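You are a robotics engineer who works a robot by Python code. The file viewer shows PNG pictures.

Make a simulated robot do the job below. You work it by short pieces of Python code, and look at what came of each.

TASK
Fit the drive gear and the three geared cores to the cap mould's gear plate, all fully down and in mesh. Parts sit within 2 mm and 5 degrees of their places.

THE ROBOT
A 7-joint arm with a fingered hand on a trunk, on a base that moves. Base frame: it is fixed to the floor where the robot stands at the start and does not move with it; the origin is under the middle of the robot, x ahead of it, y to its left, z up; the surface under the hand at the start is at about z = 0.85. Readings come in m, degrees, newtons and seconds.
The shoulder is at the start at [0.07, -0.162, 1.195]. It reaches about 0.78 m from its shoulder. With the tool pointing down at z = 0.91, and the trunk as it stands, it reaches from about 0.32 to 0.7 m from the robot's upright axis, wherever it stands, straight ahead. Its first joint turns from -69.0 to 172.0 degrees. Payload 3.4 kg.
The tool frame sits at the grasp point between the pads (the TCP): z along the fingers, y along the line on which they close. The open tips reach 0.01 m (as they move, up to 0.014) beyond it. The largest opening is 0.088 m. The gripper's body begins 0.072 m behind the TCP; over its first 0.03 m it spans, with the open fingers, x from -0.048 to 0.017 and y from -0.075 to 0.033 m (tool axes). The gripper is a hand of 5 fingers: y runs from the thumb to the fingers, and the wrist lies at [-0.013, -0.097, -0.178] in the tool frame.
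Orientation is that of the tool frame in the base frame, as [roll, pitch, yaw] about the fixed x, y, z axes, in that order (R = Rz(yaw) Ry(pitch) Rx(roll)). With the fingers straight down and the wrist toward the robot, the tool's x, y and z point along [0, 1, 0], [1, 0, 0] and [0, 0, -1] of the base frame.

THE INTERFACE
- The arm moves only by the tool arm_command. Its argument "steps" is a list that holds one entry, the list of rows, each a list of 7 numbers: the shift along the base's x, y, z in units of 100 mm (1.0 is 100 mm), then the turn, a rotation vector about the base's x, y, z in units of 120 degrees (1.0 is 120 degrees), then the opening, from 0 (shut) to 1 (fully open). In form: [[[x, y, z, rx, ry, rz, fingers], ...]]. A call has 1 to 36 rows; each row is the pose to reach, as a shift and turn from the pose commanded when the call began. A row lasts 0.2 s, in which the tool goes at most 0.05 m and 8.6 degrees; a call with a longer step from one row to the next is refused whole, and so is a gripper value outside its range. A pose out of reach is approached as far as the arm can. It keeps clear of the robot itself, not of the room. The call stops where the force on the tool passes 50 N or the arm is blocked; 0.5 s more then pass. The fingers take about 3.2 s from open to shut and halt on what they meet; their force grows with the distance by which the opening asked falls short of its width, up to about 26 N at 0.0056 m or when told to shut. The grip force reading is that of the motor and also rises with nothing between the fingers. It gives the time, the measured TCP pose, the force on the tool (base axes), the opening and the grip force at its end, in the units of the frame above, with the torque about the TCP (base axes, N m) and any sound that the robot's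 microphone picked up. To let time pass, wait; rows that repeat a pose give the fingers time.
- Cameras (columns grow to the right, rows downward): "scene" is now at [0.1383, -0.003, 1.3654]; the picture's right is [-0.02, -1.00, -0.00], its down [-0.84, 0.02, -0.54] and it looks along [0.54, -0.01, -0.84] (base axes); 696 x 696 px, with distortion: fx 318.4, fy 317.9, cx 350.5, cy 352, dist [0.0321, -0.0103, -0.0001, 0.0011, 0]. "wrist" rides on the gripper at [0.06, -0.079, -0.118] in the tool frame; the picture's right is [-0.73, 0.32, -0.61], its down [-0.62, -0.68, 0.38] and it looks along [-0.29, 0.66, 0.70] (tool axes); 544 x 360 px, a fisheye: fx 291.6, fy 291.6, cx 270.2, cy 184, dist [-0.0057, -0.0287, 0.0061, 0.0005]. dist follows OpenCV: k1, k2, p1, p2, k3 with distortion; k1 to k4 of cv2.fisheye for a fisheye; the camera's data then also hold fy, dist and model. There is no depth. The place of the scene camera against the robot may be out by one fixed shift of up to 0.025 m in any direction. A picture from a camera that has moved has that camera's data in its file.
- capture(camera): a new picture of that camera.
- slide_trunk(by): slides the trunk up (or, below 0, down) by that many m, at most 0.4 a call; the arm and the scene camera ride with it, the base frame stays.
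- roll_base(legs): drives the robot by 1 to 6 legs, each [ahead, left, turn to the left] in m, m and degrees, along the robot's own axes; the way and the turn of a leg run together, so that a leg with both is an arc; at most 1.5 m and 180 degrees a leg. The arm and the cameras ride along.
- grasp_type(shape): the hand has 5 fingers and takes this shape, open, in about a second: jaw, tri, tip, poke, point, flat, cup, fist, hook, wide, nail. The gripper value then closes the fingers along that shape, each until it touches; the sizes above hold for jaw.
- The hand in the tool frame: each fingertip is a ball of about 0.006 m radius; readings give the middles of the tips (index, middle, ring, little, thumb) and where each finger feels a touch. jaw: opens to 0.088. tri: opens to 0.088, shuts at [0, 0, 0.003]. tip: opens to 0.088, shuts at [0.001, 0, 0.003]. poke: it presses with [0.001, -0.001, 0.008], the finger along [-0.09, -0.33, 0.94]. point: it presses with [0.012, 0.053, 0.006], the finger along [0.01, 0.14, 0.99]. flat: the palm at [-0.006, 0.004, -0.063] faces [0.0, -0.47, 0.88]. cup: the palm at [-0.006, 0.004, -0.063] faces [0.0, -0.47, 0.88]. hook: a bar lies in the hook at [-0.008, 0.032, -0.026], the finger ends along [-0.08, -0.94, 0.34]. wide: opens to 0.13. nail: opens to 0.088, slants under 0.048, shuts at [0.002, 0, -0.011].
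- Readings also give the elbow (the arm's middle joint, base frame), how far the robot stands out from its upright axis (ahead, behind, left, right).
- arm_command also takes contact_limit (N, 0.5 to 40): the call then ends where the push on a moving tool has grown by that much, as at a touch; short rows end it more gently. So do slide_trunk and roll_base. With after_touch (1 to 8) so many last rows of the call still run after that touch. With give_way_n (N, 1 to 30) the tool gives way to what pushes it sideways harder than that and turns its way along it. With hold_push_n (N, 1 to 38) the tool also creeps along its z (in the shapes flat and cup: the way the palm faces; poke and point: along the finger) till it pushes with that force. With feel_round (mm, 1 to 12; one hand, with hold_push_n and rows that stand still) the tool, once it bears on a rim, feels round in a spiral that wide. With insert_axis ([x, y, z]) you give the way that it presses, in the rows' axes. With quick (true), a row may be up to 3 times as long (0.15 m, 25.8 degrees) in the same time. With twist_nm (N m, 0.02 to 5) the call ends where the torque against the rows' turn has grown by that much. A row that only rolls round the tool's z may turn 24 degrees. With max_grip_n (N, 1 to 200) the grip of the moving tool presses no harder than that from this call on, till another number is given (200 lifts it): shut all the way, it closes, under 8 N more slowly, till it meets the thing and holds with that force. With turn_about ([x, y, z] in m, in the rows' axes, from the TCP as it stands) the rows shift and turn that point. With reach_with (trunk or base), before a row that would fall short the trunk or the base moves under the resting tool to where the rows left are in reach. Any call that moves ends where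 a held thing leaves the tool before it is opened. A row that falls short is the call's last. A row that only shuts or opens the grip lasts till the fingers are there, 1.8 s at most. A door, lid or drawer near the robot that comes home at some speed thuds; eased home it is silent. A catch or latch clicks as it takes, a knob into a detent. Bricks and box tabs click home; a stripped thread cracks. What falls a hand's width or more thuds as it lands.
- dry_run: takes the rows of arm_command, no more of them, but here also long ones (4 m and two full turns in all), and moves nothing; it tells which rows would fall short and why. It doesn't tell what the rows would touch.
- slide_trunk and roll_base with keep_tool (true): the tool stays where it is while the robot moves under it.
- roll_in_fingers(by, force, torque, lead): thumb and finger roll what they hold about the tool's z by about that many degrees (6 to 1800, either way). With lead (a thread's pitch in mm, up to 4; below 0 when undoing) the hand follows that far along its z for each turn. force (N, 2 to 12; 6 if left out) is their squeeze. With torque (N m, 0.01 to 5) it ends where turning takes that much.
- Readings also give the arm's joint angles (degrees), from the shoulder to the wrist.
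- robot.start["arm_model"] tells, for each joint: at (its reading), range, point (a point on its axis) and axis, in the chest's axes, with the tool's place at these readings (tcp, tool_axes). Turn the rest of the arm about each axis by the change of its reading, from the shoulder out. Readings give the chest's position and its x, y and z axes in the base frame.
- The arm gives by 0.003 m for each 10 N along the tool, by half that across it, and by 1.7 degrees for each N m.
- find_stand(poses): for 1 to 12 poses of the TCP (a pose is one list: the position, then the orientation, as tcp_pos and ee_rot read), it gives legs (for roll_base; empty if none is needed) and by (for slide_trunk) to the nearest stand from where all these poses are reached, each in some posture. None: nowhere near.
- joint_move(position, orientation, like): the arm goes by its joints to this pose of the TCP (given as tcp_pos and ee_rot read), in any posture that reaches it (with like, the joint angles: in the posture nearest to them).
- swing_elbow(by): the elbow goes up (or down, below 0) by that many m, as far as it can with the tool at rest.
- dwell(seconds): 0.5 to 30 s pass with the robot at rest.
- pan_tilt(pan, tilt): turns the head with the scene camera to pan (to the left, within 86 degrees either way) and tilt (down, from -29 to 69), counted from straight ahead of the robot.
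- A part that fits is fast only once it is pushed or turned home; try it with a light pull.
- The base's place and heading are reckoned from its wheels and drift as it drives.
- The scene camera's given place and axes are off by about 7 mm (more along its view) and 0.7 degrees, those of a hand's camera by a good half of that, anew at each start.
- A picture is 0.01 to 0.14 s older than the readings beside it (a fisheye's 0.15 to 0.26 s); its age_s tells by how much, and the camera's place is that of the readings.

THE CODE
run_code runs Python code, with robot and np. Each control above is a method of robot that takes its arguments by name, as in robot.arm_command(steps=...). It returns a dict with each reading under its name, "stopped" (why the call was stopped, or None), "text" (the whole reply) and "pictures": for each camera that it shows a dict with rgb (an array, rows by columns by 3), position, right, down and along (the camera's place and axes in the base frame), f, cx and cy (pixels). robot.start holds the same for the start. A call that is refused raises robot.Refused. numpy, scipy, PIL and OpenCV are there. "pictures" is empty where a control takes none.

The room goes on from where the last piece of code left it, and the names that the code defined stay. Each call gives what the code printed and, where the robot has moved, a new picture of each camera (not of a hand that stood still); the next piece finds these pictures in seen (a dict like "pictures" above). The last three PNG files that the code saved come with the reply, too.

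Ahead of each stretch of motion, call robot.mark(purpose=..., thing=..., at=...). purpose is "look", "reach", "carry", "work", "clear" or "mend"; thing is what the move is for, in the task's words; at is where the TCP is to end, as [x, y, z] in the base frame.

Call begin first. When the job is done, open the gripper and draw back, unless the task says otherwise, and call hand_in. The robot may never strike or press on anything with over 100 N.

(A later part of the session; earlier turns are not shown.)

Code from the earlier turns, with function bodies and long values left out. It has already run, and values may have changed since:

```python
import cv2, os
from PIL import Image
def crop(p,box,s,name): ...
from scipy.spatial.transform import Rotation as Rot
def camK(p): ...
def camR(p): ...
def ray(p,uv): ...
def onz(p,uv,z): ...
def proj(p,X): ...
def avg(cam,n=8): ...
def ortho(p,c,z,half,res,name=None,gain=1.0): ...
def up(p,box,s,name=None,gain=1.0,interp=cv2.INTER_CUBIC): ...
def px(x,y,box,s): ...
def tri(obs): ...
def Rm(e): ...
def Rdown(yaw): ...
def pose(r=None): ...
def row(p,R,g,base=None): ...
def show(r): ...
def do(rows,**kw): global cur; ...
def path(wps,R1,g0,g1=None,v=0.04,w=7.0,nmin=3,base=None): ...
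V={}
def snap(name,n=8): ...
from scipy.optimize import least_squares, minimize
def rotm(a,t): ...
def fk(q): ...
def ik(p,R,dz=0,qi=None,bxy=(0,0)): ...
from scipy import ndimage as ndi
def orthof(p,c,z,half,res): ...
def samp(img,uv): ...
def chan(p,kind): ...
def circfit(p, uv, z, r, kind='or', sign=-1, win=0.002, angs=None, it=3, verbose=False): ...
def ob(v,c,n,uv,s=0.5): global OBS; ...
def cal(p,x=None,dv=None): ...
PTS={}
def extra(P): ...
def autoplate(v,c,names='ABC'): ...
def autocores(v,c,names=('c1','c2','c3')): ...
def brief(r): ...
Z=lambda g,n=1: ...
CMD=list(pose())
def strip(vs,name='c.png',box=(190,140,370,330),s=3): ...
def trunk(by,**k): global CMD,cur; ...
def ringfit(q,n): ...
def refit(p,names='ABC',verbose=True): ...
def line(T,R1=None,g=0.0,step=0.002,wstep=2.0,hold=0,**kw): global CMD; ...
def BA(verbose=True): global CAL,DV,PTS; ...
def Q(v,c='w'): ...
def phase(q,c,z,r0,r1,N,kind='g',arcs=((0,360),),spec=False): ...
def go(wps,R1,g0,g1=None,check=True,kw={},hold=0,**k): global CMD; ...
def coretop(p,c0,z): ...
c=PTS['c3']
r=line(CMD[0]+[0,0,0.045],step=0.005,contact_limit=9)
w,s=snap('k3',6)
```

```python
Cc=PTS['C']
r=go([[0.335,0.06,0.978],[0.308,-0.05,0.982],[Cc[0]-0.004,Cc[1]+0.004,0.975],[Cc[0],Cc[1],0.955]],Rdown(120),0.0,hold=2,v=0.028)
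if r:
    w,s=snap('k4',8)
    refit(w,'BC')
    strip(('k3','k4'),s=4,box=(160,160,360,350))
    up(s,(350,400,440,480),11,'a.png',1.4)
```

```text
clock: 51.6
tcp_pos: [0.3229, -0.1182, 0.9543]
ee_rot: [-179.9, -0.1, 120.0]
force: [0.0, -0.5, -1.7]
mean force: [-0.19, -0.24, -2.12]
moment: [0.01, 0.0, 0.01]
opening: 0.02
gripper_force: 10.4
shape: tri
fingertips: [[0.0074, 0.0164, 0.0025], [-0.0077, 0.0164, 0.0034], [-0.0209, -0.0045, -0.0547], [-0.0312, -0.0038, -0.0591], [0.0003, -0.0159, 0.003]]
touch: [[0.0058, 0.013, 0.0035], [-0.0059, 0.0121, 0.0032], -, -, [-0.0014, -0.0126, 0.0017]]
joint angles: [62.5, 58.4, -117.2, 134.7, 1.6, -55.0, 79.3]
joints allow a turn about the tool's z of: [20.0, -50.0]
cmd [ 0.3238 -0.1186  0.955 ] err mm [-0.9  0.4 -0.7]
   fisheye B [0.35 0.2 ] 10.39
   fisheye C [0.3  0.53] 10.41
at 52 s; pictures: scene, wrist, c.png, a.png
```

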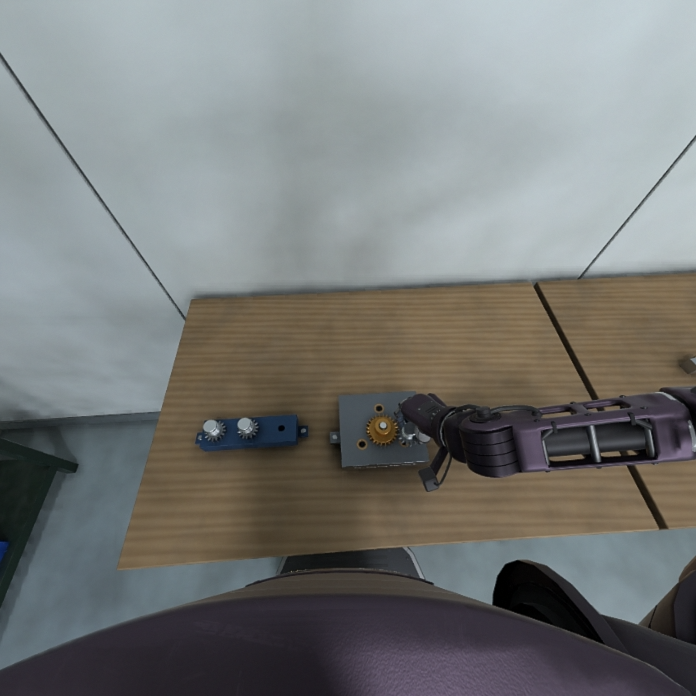

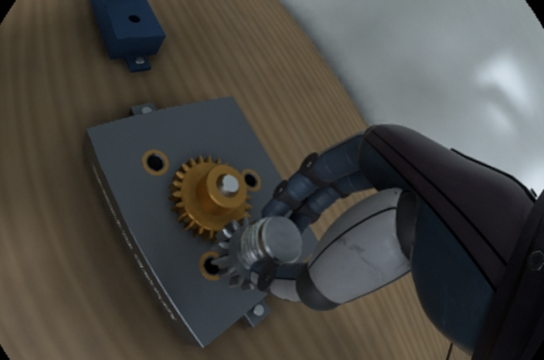

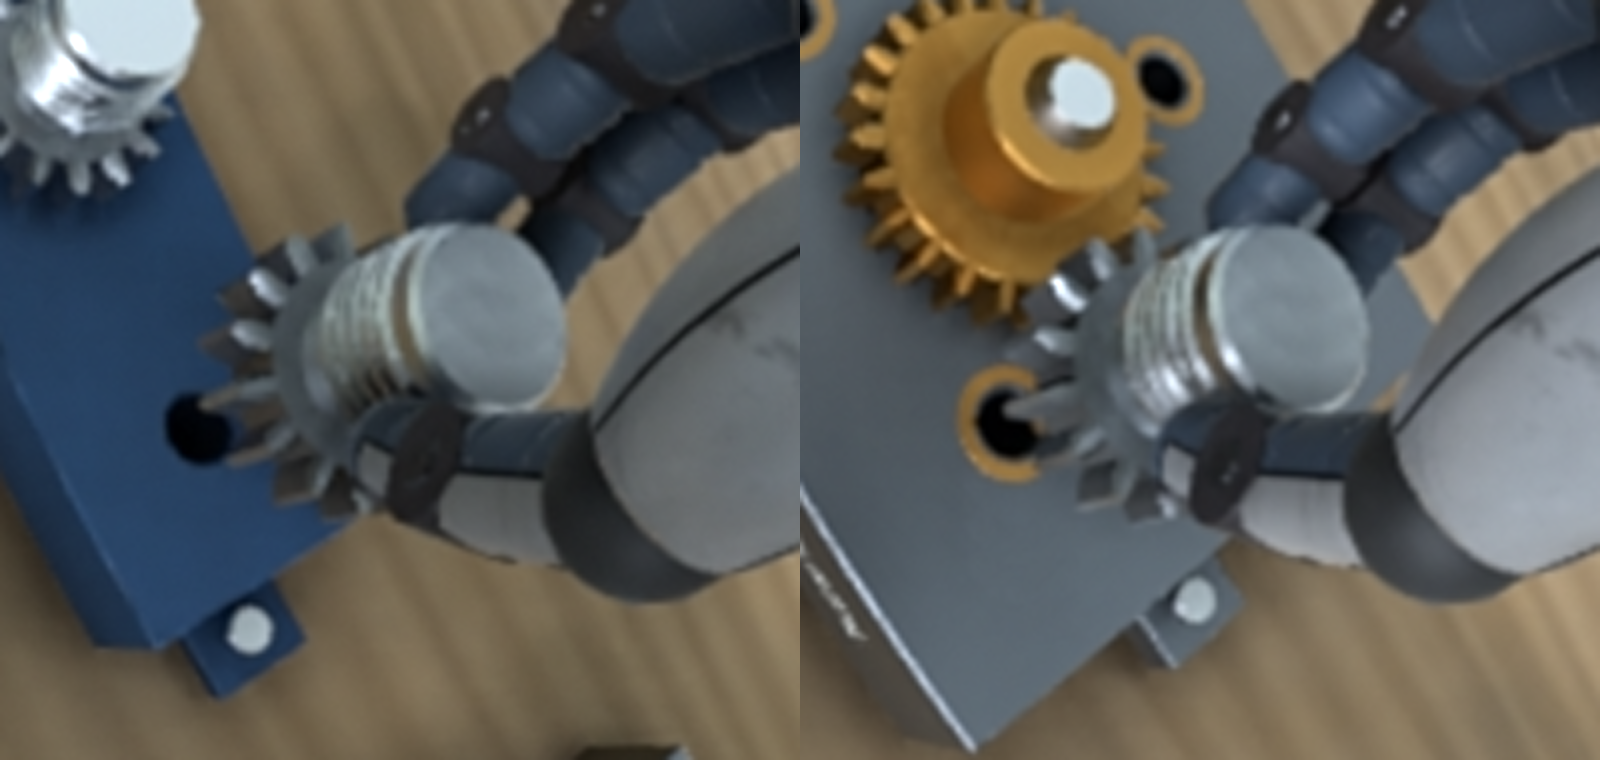

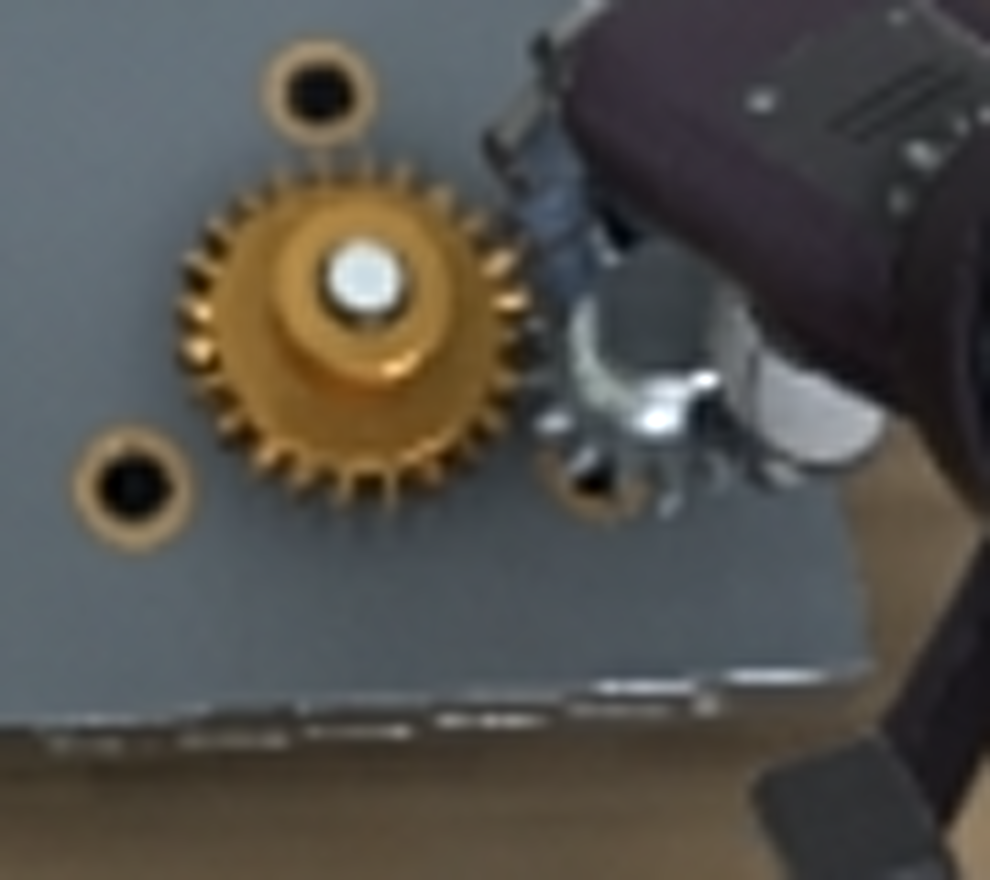

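```python
def coremodel(ph):
    L=[];A=np.radians(np.arange(0,361,6))
    L.append(np.c_[0.012*np.cos(A),0.012*np.sin(A),0*A])
    L.append(np.c_[0.0156*np.cos(A),0.0156*np.sin(A),0*A-0.0285])
    for k in range(15):
        a=np.radians(ph+24*k); u=np.array([np.cos(a),np.sin(a),0]); ez=np.array([0,0,1.])
        L.append(np.array([u*0.0156-ez*0.0285,u*0.0212-ez*0.0285,u*0.0212-ez*0.0405]))
    return L
def overlay(q,Ls,box,s,gain=1.4):
    im=up(q,box,s,None,gain).copy()
    for L,col in Ls:
        for l in L:
            uv=(proj(q,l)-np.array(box[:2])+.5)*s-.5
            cv2.polylines(im,[np.round(uv*16).astype(np.int32)],False,col,1,cv2.LINE_AA,4)
    return im
def topfit(p,c0,z):
    q=cal(p); d=np.array(c0[:2])-q['position'][:2]; a=np.degrees(np.arctan2(d[1],d[0]))
    return circfit(q,proj(q,[c0[0],c0[1],z])[0],z,0.012,'g',0,win=0.0015,angs=np.arange(a-70,a+90,4),verbose=True)
q2,q4=cal(V['k2']['w']),cal(V['k4']['w'])
top2=np.array([0.3548,0.1314,0.9216])
def transfer(qa,qb,X): return (np.array(X)-qa['position'])@camR(qa)@camR(qb).T+qb['position']
M2=[l+top2 for l in coremodel(-0.5)]
ow=refit(V['k4']['w'],'BC')
top4=transfer(q2,q4,top2); pin4=transfer(q2,q4,top2-[0,0,0.06]); print('top',(top4-Cc-ow)*1000,'pin',(pin4-Cc-ow)*1000)
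bx=(200,205,310,300)
Image.fromarray(overlay(q2,[(M2,(255,0,0))],bx,9)).save('a.png')
Image.fromarray(overlay(q4,[([transfer(q2,q4,l) for l in M2],(255,0,0))],bx,9)).save('b.png')
print(phase(q2,top2,0.8931,0.0165,0.0195,15,arcs=((60,230),)),phase(q4,top4,top4[2]-0.0285,0.0165,0.0195,15,arcs=((56,226),)))
print(phase(q4,PTS['shaft']+ow,0.8945,0.0275,0.030,24),phase(cal(V['k4']['s']),PTS['shaft'],0.8945,0.0275,0.030,24),phase(cal(V['k3']['s']),PTS['shaft'],0.8945,0.0275,0.030,24))
```

```text
fisheye B [0.35 0.2 ] 10.39
   fisheye C [0.3  0.53] 10.41
top [-2.3509  0.4043 79.5927] pin [-2.5002  0.5162 19.593 ]
(0.61, 13.7) (21.63, 14.2)
(8.2, 6.5) (8.16, 9.0) (8.51, 10.0)
at 52 s; pictures: a.png, b.png
```

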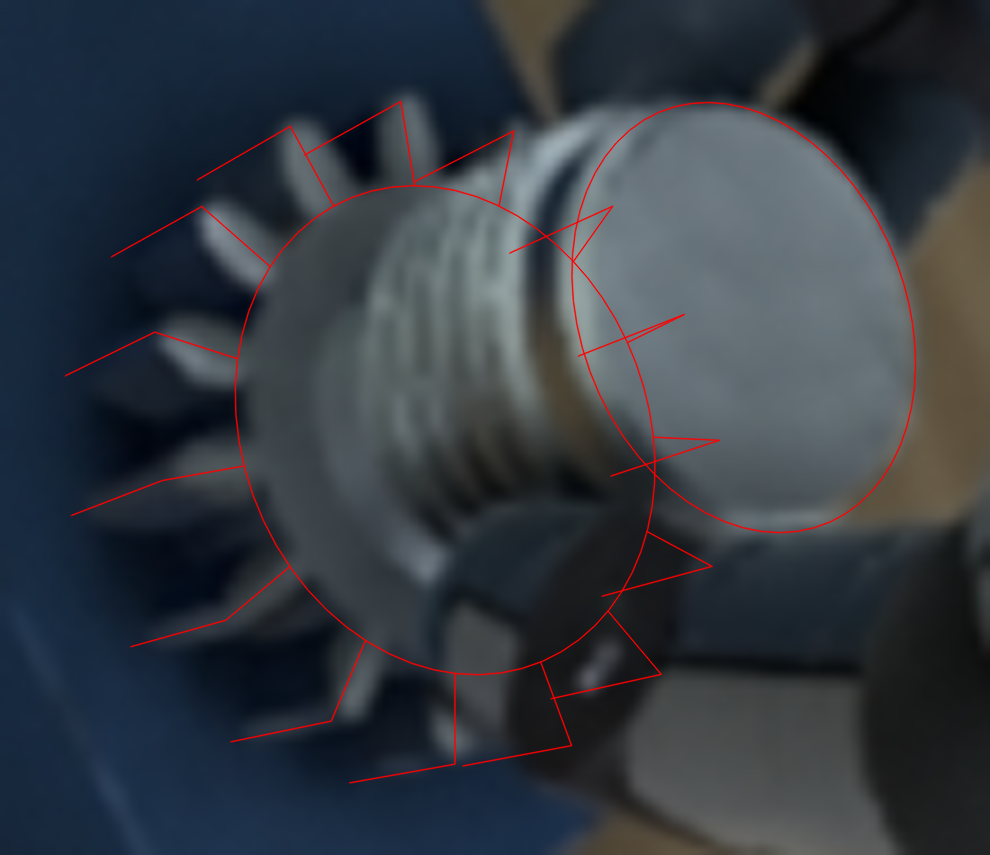

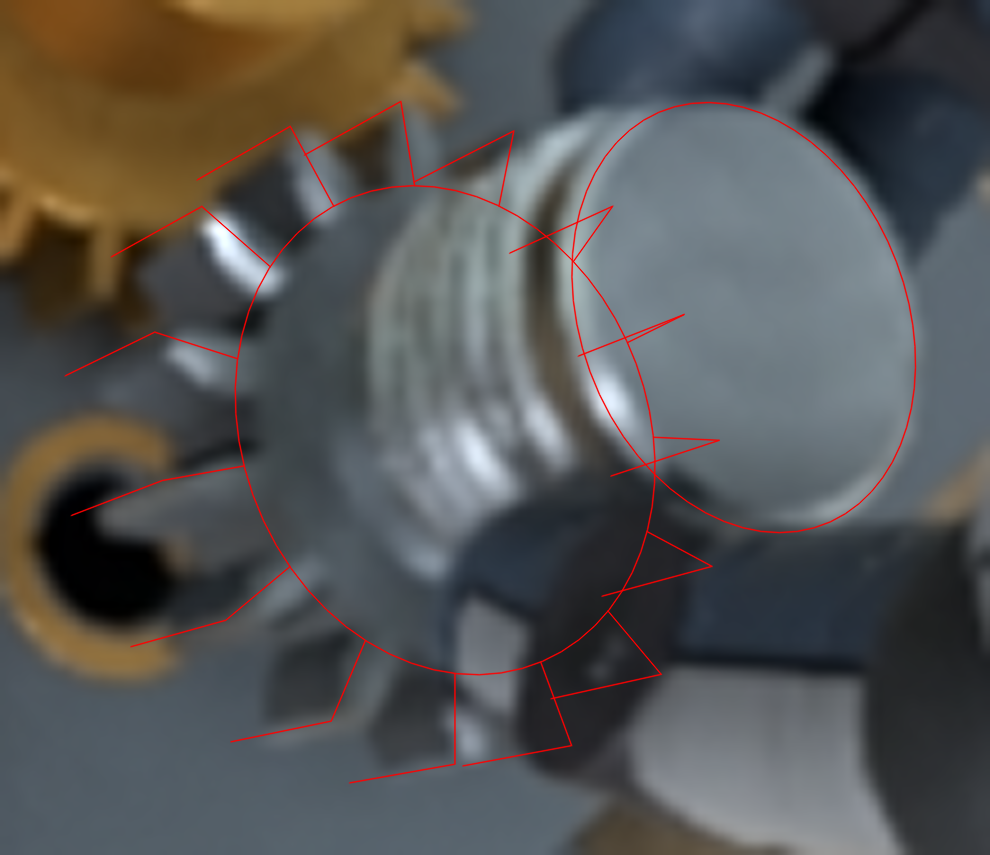

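```python
def insert(dx,dy,dyaw,zend,step=0.0022,lim=5,dR=None):
    global CMD
    p0,R0=CMD; n=int(np.ceil((p0[2]-zend)/step)); rows=[]
    rv=np.radians([0,0,dyaw])+(0 if dR is None else np.radians(dR))
    for k in range(1,n+1):
        f=min(1,k/3); T=np.array([p0[0]+dx*f,p0[1]+dy*f,p0[2]+(zend-p0[2])*k/n]); R1=Rot.from_rotvec(rv*f)*R0
        rows.append(row(T,R1,0.0,(p0,R0)))
    r=do(rows+[rows[-1]]*2,contact_limit=lim)
    CMD=list(pose()) if (r['stopped'] or 'commanded pose is now' in r['text']) else [T,R1]
    brief(r); print('cmd',CMD[0],'err mm',((pose()[0]-CMD[0])*1000).round(1)); return r
r=insert(0.0013,0.0,-1.0,0.9145)
w,s=snap('k5',6)
up(w,(130,130,350,330),5,'a.png',1.4)
up(s,(350,400,440,480),11,'b.png',1.4)
```

```text
clock: 56.2
tcp_pos: [0.325, -0.1188, 0.9144]
ee_rot: [-179.8, -0.2, 119.0]
force: [0.4, 0.3, -1.0]
mean force: [0.31, -2.41, 1.97]
moment: [0.04, -0.01, 0.0]
opening: 0.0193
gripper_force: 11.0
shape: tri
fingertips: [[0.0074, 0.0164, 0.0025], [-0.0071, 0.016, 0.0033], [-0.0209, -0.0045, -0.0547], [-0.0312, -0.0038, -0.0591], [0.0002, -0.0165, 0.0032]]
touch: [[0.0059, 0.0125, 0.0024], [-0.0051, 0.0119, 0.0031], -, -, [-0.0005, -0.0126, 0.0031]]
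joint angles: [57.3, 55.2, -117.2, 127.3, -4.1, -52.3, 83.5]
joints allow a turn about the tool's z of: [30.0, -50.0]
stopped in row 21: the force on the tool changed by as much as was asked; the commanded pose now lies on the row's line, as far along as the tool got
cmd [ 0.325  -0.1188  0.9144] err mm [0. 0. 0.]
at 56 s; pictures: scene, wrist, a.png, b.png
```

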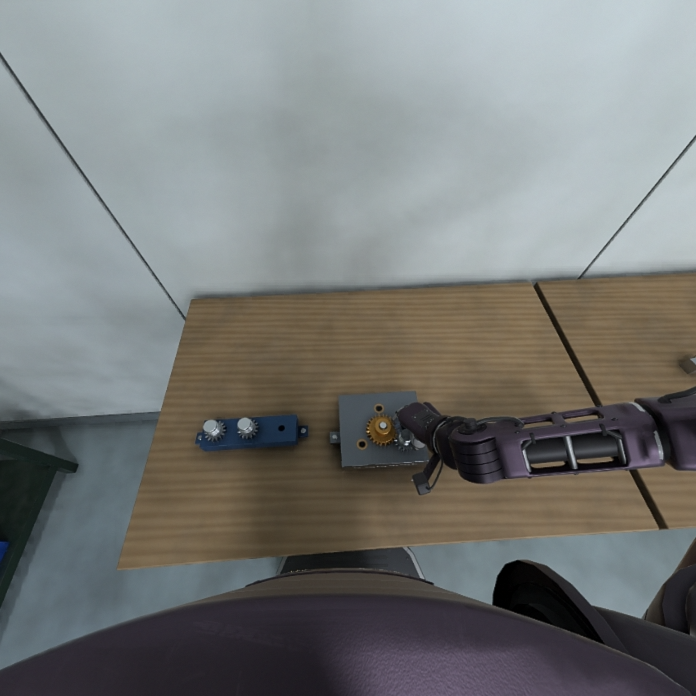

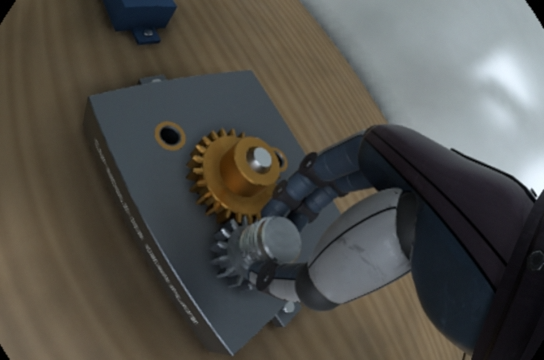

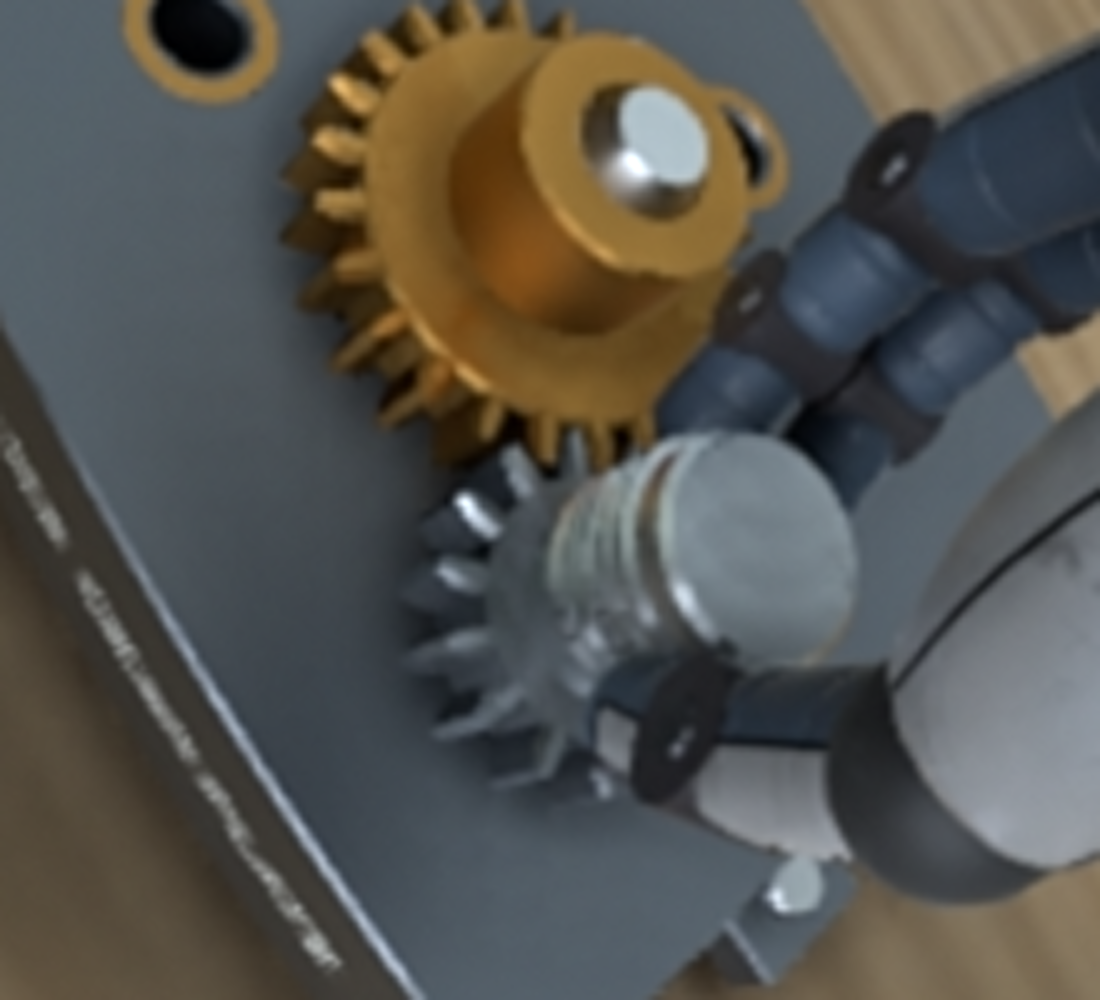

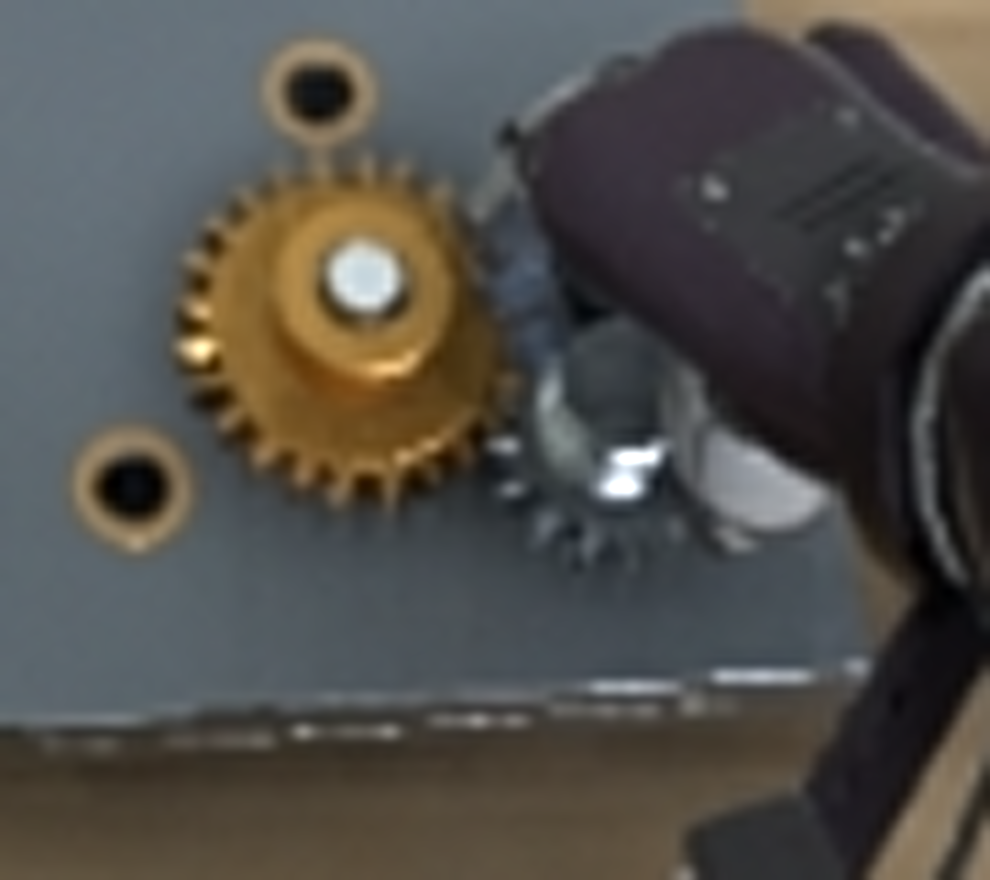

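```python
q5=cal(w); ow=refit(w,'B')
Image.fromarray(overlay(q5,[([l+Cc+ow+[0,0,0.0405] for l in coremodel(19)],(255,0,0))],bx,9)).save('a.png')
robot.mark(purpose='clear',thing='first geared core',at=[0.325,-0.1188,0.955])
r=do(Z(0.39,1)); brief(r)
```

```text
fisheye B [-0.71 -0.65] 10.39
clock: 57.6
tcp_pos: [0.3255, -0.1184, 0.9145]
ee_rot: [-179.8, -0.2, 119.0]
force: [0.4, -0.4, 0.3]
mean force: [-0.25, -0.41, -0.32]
moment: [-0.04, -0.01, 0.0]
opening: 0.0341
gripper_force: 0.1
shape: tri
fingertips: [[0.0081, 0.0228, 0.0027], [-0.0068, 0.0233, 0.0039], [-0.0214, -0.0055, -0.0475], [-0.0311, -0.006, -0.0551], [-0.0002, -0.0236, 0.0034]]
joint angles: [57.1, 55.2, -117.1, 127.2, -4.2, -52.3, 83.5]
joints allow a turn about the tool's z of: [30.0, -50.0]
at 58 s; pictures: scene, wrist, a.png
```

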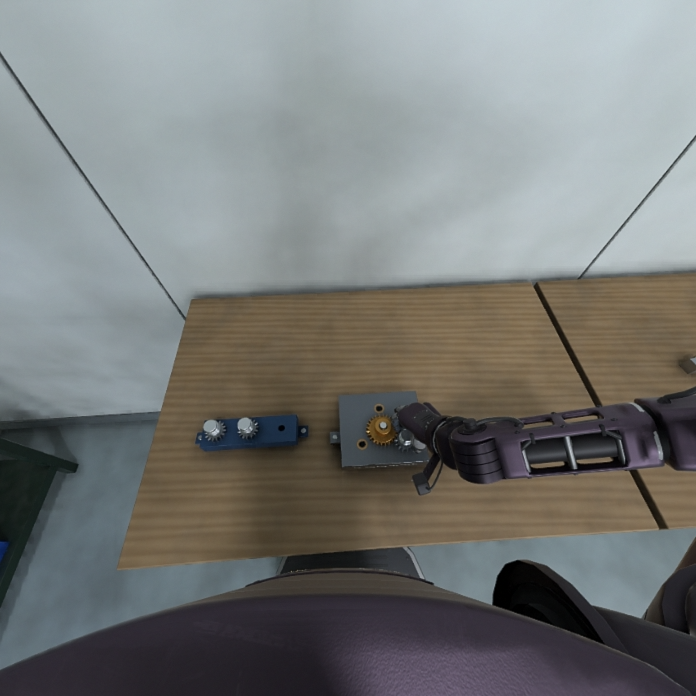

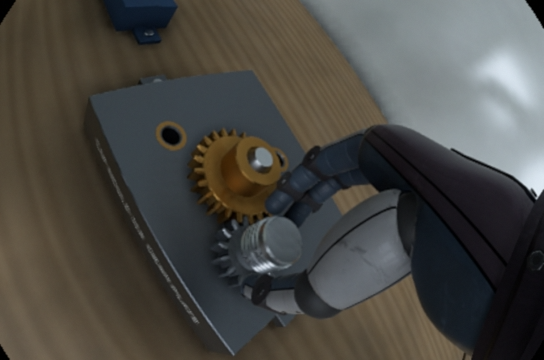

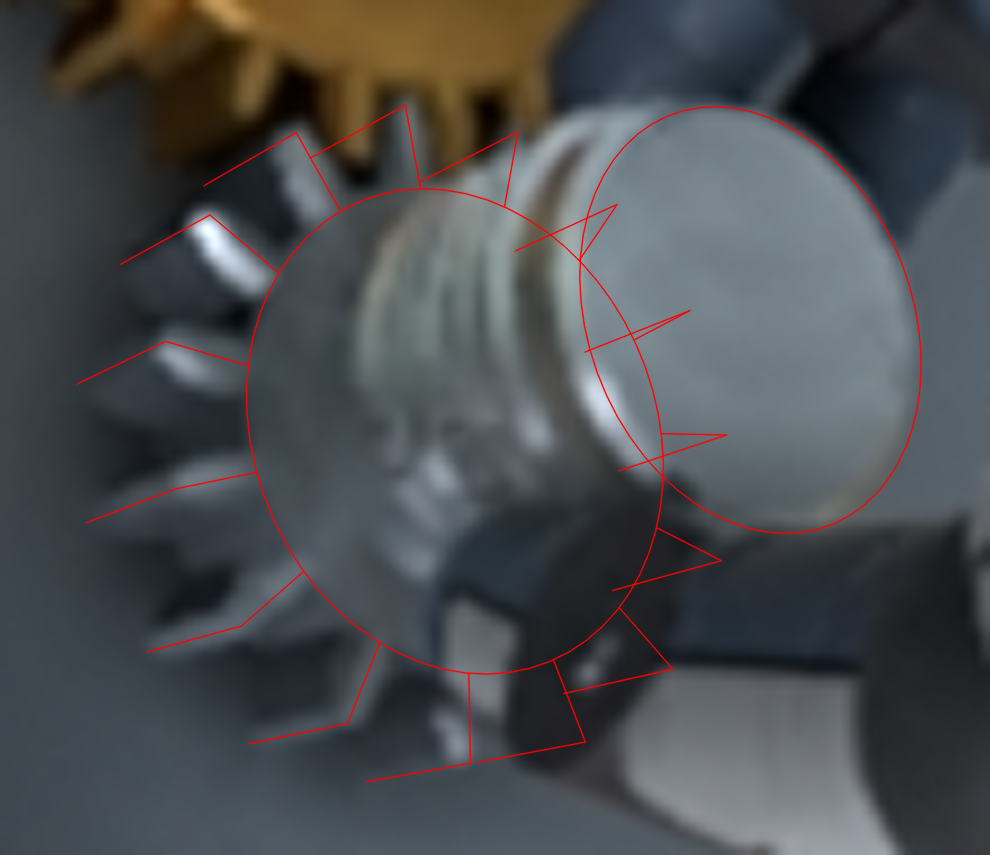

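```python
for v in ('k1','k2'):
    for n in ('c1','c2'):
        q=cal(V[v]['w']); print(v,n,PTS[n]); circfit(q,proj(q,PTS[n])[0],PTS[n][2],0.012,'g',win=0.0015,verbose=True)
        print(phase(q,PTS[n],0.8931,0.0165,0.0195,15,arcs=((110,320),)))
CMD[1]=Rdown(119)
c=PTS['c2']+[0.0002,0,0]
robot.mark(purpose='reach',thing='second geared core',at=[c[0],c[1],0.9135])
def reach(c,yaw,g0):
    global CMD
    p=CMD[0]; T=np.array([c[0],c[1],0.9135])
    up_=[row(p+[0,0,dz],CMD[1],g0,tuple(CMD)) for dz in (0.007,0.02)]
    mid=path([[p[0]+0.001,p[1]+0.008,0.953],[(p[0]+c[0])/2,(p[1]+c[1])/2,0.965],[c[0],c[1]-0.008,0.955],[c[0],c[1],0.94]],Rdown(yaw),g0,0.52,v=0.04,base=(p+[0,0,0.02],CMD[1]))
    for m in mid: m[2]+=0.2
    dn=[row([c[0],c[1],z],Rdown(yaw),g,tuple(CMD)) for z,g in ((0.929,0.52),(0.919,0.48),(0.9135,0.44))]
    rows=up_+mid+dn
    d=robot.dry_run(steps=[rows])
    if 'every row' not in d['text']: print('DRY',d['text']); return None
    r=do(rows); CMD=list(pose()) if r['stopped'] else [T,Rdown(yaw)]
    brief(r); print('cmd',CMD[0],'err mm',((pose()[0]-CMD[0])*1000).round(1)); return r
r=reach(c,130,0.39)
if r:
    w,s=snap('m1',4); strip(('k2','m1'),s=4,box=(160,160,360,350))
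    up(s,(350,400,440,480),11,'b.png',1.4)
```

```text
k1 c1 [0.3476 0.2607 0.9216]
c [0.3481 0.2602] r 12.53 rms 0.48
(10.12, 12.9)
k1 c2 [0.3512 0.1959 0.9216]
c [0.3514 0.1951] r 12.42 rms 0.52
(17.54, 12.2)
k2 c1 [0.3476 0.2607 0.9216]
c [0.3476 0.2599] r 12.41 rms 0.49
(10.05, 15.3)
k2 c2 [0.3512 0.1959 0.9216]
c [0.3517 0.196 ] r 11.8 rms 0.59
(15.94, 12.7)
clock: 61.5
tcp_pos: [0.3528, 0.196, 0.9134]
ee_rot: [-179.8, -0.4, 129.9]
force: [-0.1, -0.6, 0.1]
moment: [-0.01, 0.0, 0.02]
opening: 0.0386
gripper_force: 0.1
shape: tri
fingertips: [[0.0065, 0.0249, 0.0026], [-0.0071, 0.0251, 0.0031], [-0.021, -0.0058, -0.0466], [-0.0299, -0.006, -0.053], [0.0002, -0.0252, 0.0027]]
joint angles: [56.2, -1.8, -108.2, 91.9, 18.0, -63.5, 76.4]
joints allow a turn about the tool's z of: [20.0, -50.0]
cmd [0.3514 0.1959 0.9135] err mm [ 1.4  0.1 -0.1]
at 62 s; pictures: scene, wrist, c.png, b.png
```

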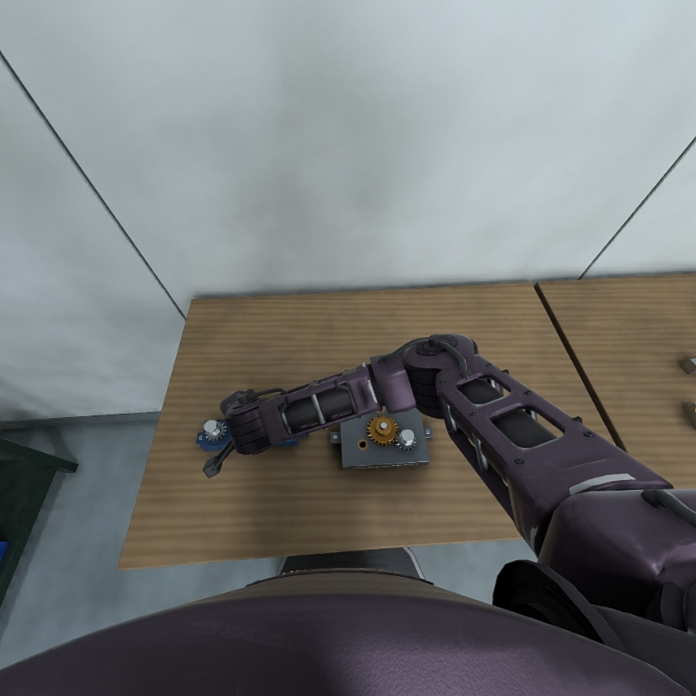

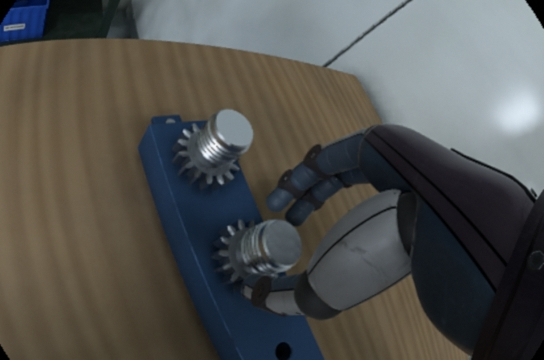

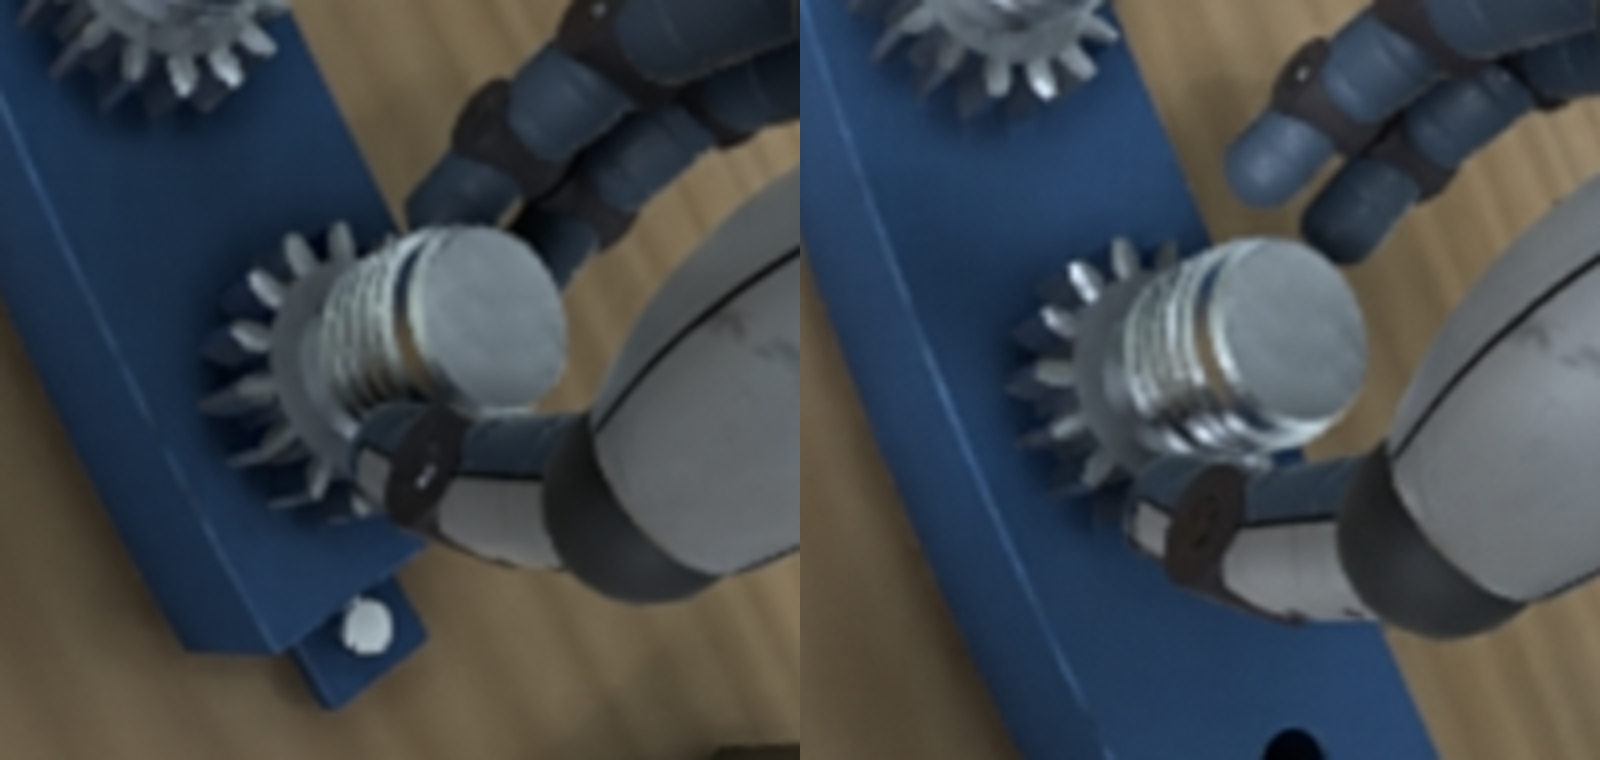

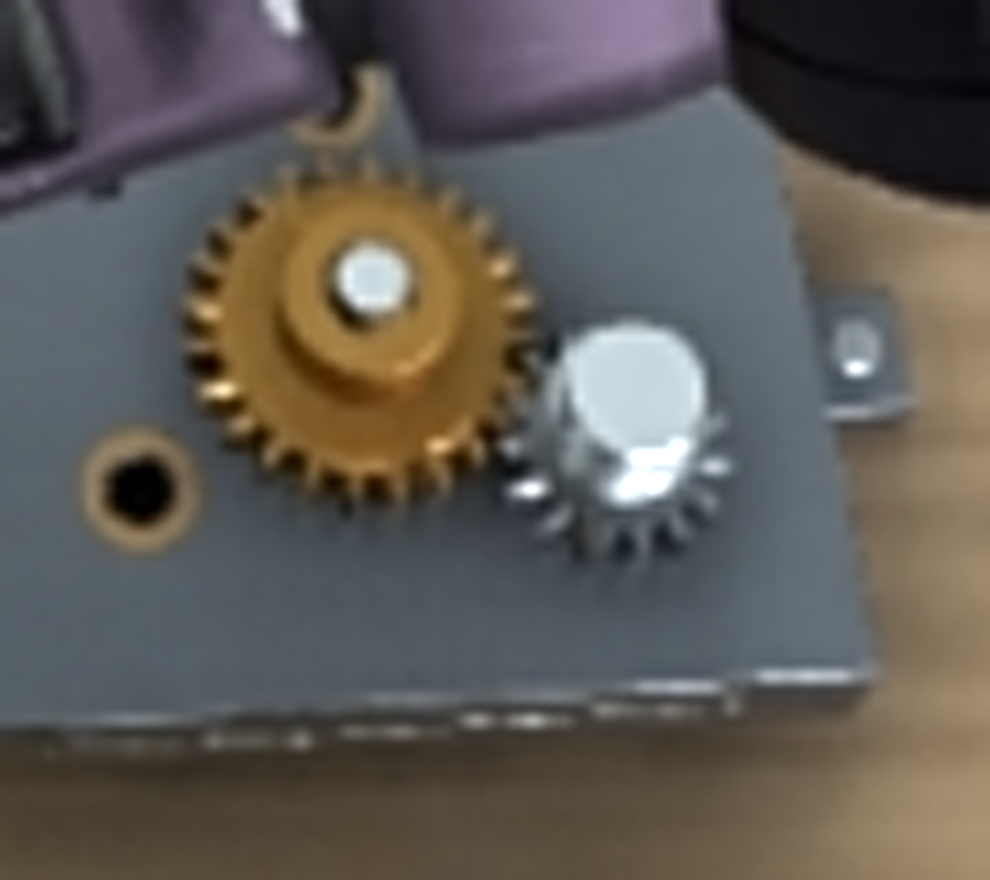

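```python
r=do(Z(0.0,3),max_grip_n=11); brief(r)
w,s=snap('m2',6)
Ac=PTS['A']
def held(r): return r is not None and r['stopped'] is None and 0.017<r['opening']<0.026 and r['gripper_force']>7
if held(r):
    robot.mark(purpose='carry',thing='second geared core',at=[*Ac[:2],0.915])
    r=line(CMD[0]+[0,0,0.04],step=0.005,contact_limit=9)
    snap('m3',3)
    if held(r):
        r=go([[0.365,0.13,0.966],[Ac[0]+0.002,-0.01,0.966],[Ac[0]+0.001,Ac[1],0.956]],Rdown(132.5),0.0,hold=2,v=0.028)
        if r:
            w,s=snap('m4',8); refit(w,'AB')
            strip(('m2','m4'),s=4,box=(160,160,360,350))
```

```text
clock: 63.4
tcp_pos: [0.3528, 0.1962, 0.9131]
ee_rot: [-179.8, -0.4, 129.9]
force: [-0.6, -0.3, -0.1]
mean force: [0.15, 0.29, 0.12]
moment: [0.02, -0.04, 0.04]
opening: 0.0204
gripper_force: 10.6
shape: tri
fingertips: [[0.0074, 0.0154, 0.003], [-0.0079, 0.0161, 0.0029], [-0.0215, -0.0059, -0.0519], [-0.0297, -0.0057, -0.0572], [0.0006, -0.0169, 0.0016]]
touch: [[0.0065, 0.0111, 0.0035], [-0.0055, 0.0116, 0.0032], -, -, [-0.0002, -0.0129, 0.0023]]
joint angles: [56.2, -1.8, -108.2, 91.8, 18.0, -63.5, 76.4]
joints allow a turn about the tool's z of: [20.0, -50.0]
clock: 66.0
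tcp_pos: [0.3514, 0.1969, 0.9546]
ee_rot: [-179.7, -0.4, 129.9]
force: [-0.7, 0.0, -3.0]
moment: [0.01, 0.01, -0.06]
opening: 0.0199
gripper_force: 10.9
shape: tri
fingertips: [[0.0074, 0.0154, 0.003], [-0.0079, 0.0161, 0.0029], [-0.021, -0.0047, -0.0553], [-0.0308, -0.0039, -0.0591], [0.0006, -0.0169, 0.0016]]
touch: [[0.0055, 0.0116, 0.0028], [-0.006, 0.0124, 0.0034], -, -, [0.0, -0.0128, 0.0024]]
joint angles: [59.5, -1.1, -105.0, 98.4, 21.7, -69.1, 75.4]
joints allow a turn about the tool's z of: [40.0, -50.0]
cmd [0.3514 0.1959 0.9535] err mm [-0.   1.   1.1]
clock: 70.0
tcp_pos: [0.3973, -0.07, 0.9561]
ee_rot: [-179.7, -0.3, 132.4]
force: [-0.3, 0.2, -2.0]
mean force: [0.07, 0.14, -2.55]
moment: [-0.05, 0.02, -0.02]
opening: 0.0187
gripper_force: 10.9
shape: tri
fingertips: [[0.0074, 0.0154, 0.003], [-0.0079, 0.0161, 0.0029], [-0.0206, -0.0031, -0.0555], [-0.0308, -0.0039, -0.0591], [0.0001, -0.0171, 0.0027]]
touch: [[0.0067, 0.0123, 0.0028], [-0.0053, 0.0123, 0.003], -, -, [0.0, -0.0127, 0.003]]
joint angles: [68.8, 47.6, -111.7, 119.8, 22.3, -42.4, 60.4]
joints allow a turn about the tool's z of: [40.0, -30.0]
cmd [ 0.3961 -0.0721  0.956 ] err mm [1.2 2.1 0.1]
   fisheye A [1.39 0.52] 10.37
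   fisheye B [1.01 0.99] 10.46
at 70 s; pictures: scene, wrist, c.png
```

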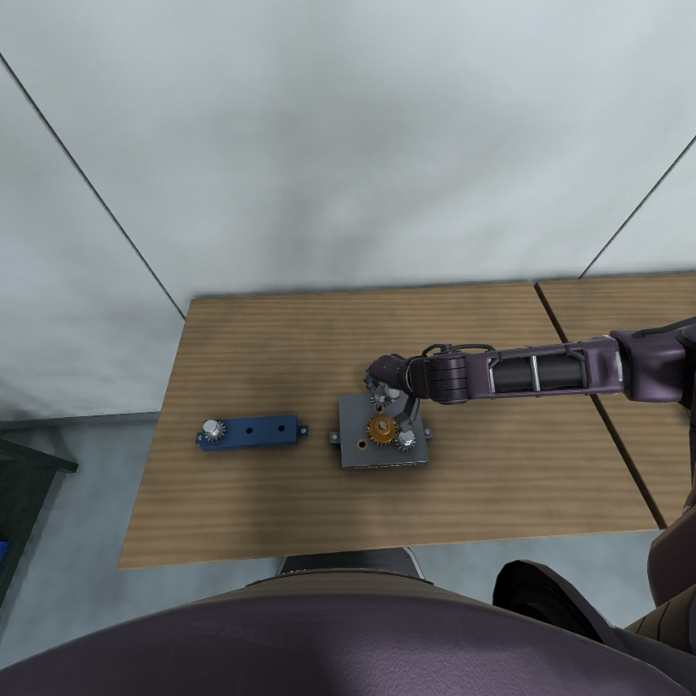

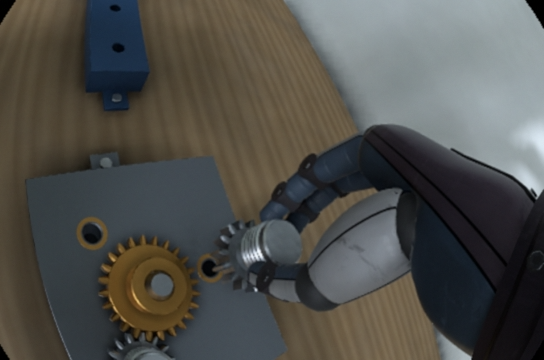

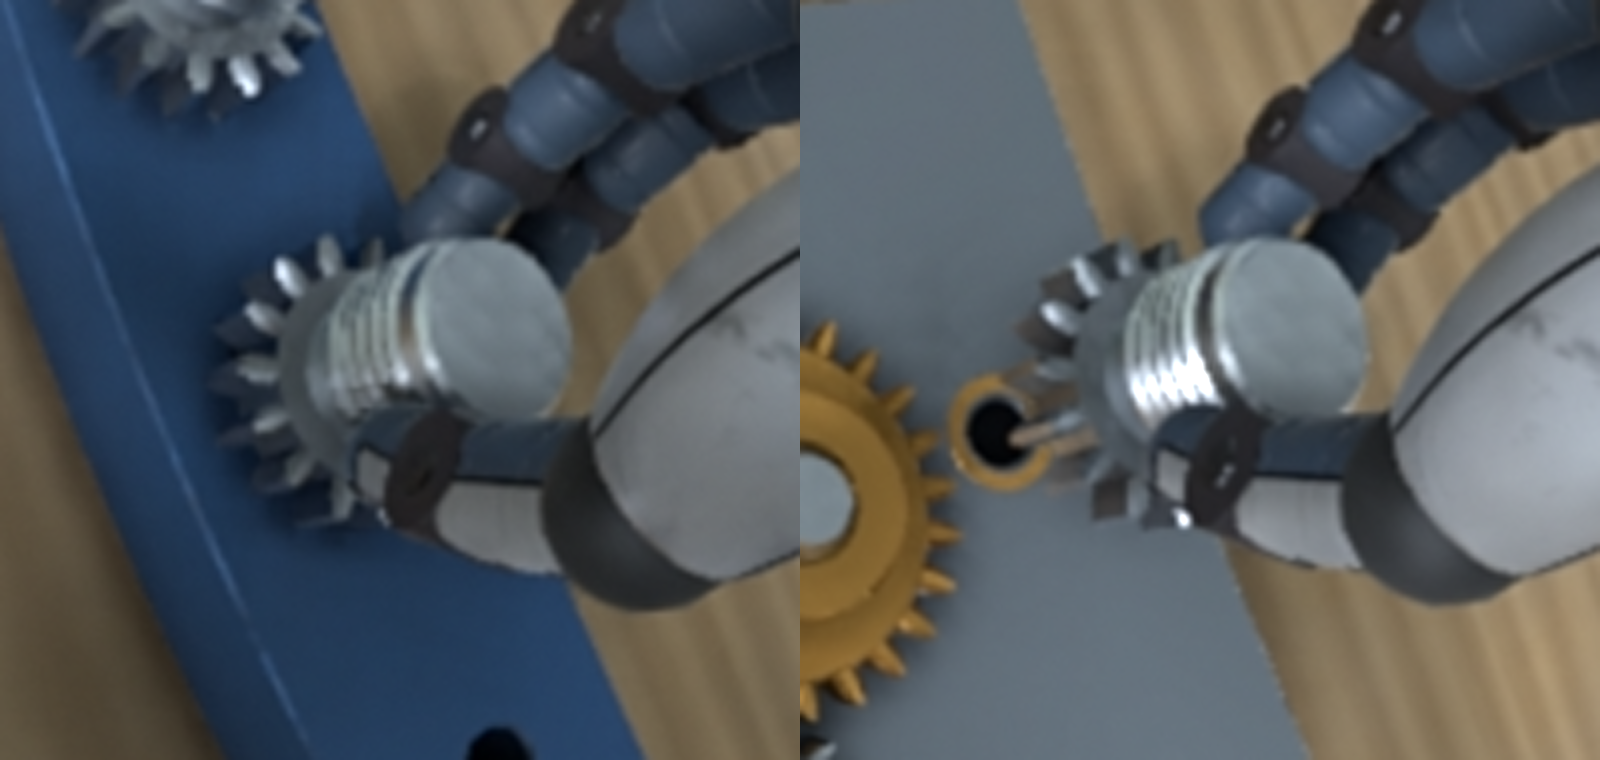

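```python
def edgefit(q,c0,z):
    # far silhouette of the top face, radius fixed
    d=np.array(c0[:2])-q['position'][:2]; a=np.degrees(np.arctan2(d[1],d[0])); A=np.radians(np.arange(a-65,a+80,3)); c=np.array(c0[:2]); r=0.012
    a3=q['rgbf'].astype(float)
    for k in range(3):
        rr=r+np.linspace(-.002,.002,81)
        X=np.stack([c[0]+np.cos(A)[:,None]*rr,c[1]+np.sin(A)[:,None]*rr,np.full((len(A),81),z)],-1); uv=proj(q,X.reshape(-1,3))
        g=sum(ndi.gaussian_filter1d(samp(a3[...,j],uv).reshape(len(A),81),3,axis=1,order=1,mode='nearest')**2 for j in range(3))
        E=X[np.arange(len(A)),g.argmax(1),:2]
        s=least_squares(lambda x:(np.linalg.norm(E-x,axis=1)-r)*1000,c,loss='soft_l1',f_scale=0.1,x_scale=1e-3); c=s.x
    return np.r_[c,z]
def analyse(va,vb,c0,ph,hole,rings):
    qa,qb=cal(V[va]['w']),cal(V[vb]['w'])
    ta=edgefit(qa,c0,0.9216); print('top in rack',ta,'map',c0)
    ow=refit(V[vb]['w'],rings); H=PTS[hole]+ow
    tb=transfer(qa,qb,ta); pb=transfer(qa,qb,ta-[0,0,0.06]); tb2=edgefit(qb,tb,tb[2]-0.0002)
    print('top',(tb-H)*1000,'refit',(tb2-H)*1000,'pin',(pb-H)*1000)
    M=[l+ta for l in coremodel(ph)]
    Image.fromarray(overlay(qa,[(M,(255,0,0))],bx,9)).save('a.png')
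    Image.fromarray(overlay(qb,[([transfer(qa,qb,l) for l in M],(255,0,0))],bx,9)).save('b.png')
    ya,yb=V[va]['r']['ee_rot'][2],V[vb]['r']['ee_rot'][2]
    print('core phase',phase(qa,ta,0.8931,0.0165,0.0195,15,arcs=((ya-64,ya+106),)),phase(qb,tb2,tb[2]-0.0285,0.0165,0.0195,15,arcs=((yb-64,yb+106),)))
    print('drive',phase(qb,PTS['shaft']+ow,0.8945,0.0275,0.030,24),phase(qb,PTS['shaft']+ow,0.8945,0.0275,0.030,24,'or'),phase(cal(V[va]['s']),PTS['shaft'],0.8945,0.0275,0.030,24))
print('first core, for comparison'); analyse('k2','k4',PTS['c3'],-0.5,'C','BC'); analyse('k2','k5',PTS['c3'],-0.5,'C','B')
print('second'); analyse('m2','m4',PTS['c2'],16.3,'A','AB')
ortho(cal(V['m4']['w']),PTS['shaft'],0.8950,0.055,0.00011,'c.png',1.4)
```

```text
first core, for comparison
top in rack [0.3551 0.1314 0.9216] map [0.3547 0.1309 0.9216]
   fisheye B [0.35 0.2 ] 10.39
   fisheye C [0.3  0.53] 10.41
top [-2.0826  0.4209 79.5921] refit [-1.6046  0.3269 79.3921] pin [-2.2319  0.5329 19.5924]
core phase (1.19, 13.8) (23.21, 15.2)
drive (8.2, 6.5) (8.75, 6.0) (8.27, 7.9)
top in rack [0.3551 0.1314 0.9216] map [0.3547 0.1309 0.9216]
   fisheye B [-0.71 -0.65] 10.39
top [-0.7097  0.4601 41.1988] refit [-0.8988  0.7917 40.9988] pin [ -0.9798   0.5582 -18.8005]
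core phase (1.19, 13.8) (22.1, 16.5)
drive (7.83, 6.7) (8.33, 5.7) (8.27, 7.9)
second
top in rack [0.3507 0.1949 0.9216] map [0.3512 0.1959 0.9216]
   fisheye A [1.39 0.52] 10.37
   fisheye B [1.01 0.99] 10.46
top [ 0.2685 -0.687  81.9315] refit [-0.1995 -0.5059 81.7315] pin [ 0.3588 -1.0265 21.9325]
core phase (16.33, 15.4) (19.52, 13.5)
drive (8.65, 8.2) (8.41, 11.9) (8.35, 9.9)
at 70 s; pictures: a.png, b.png, c.png
```

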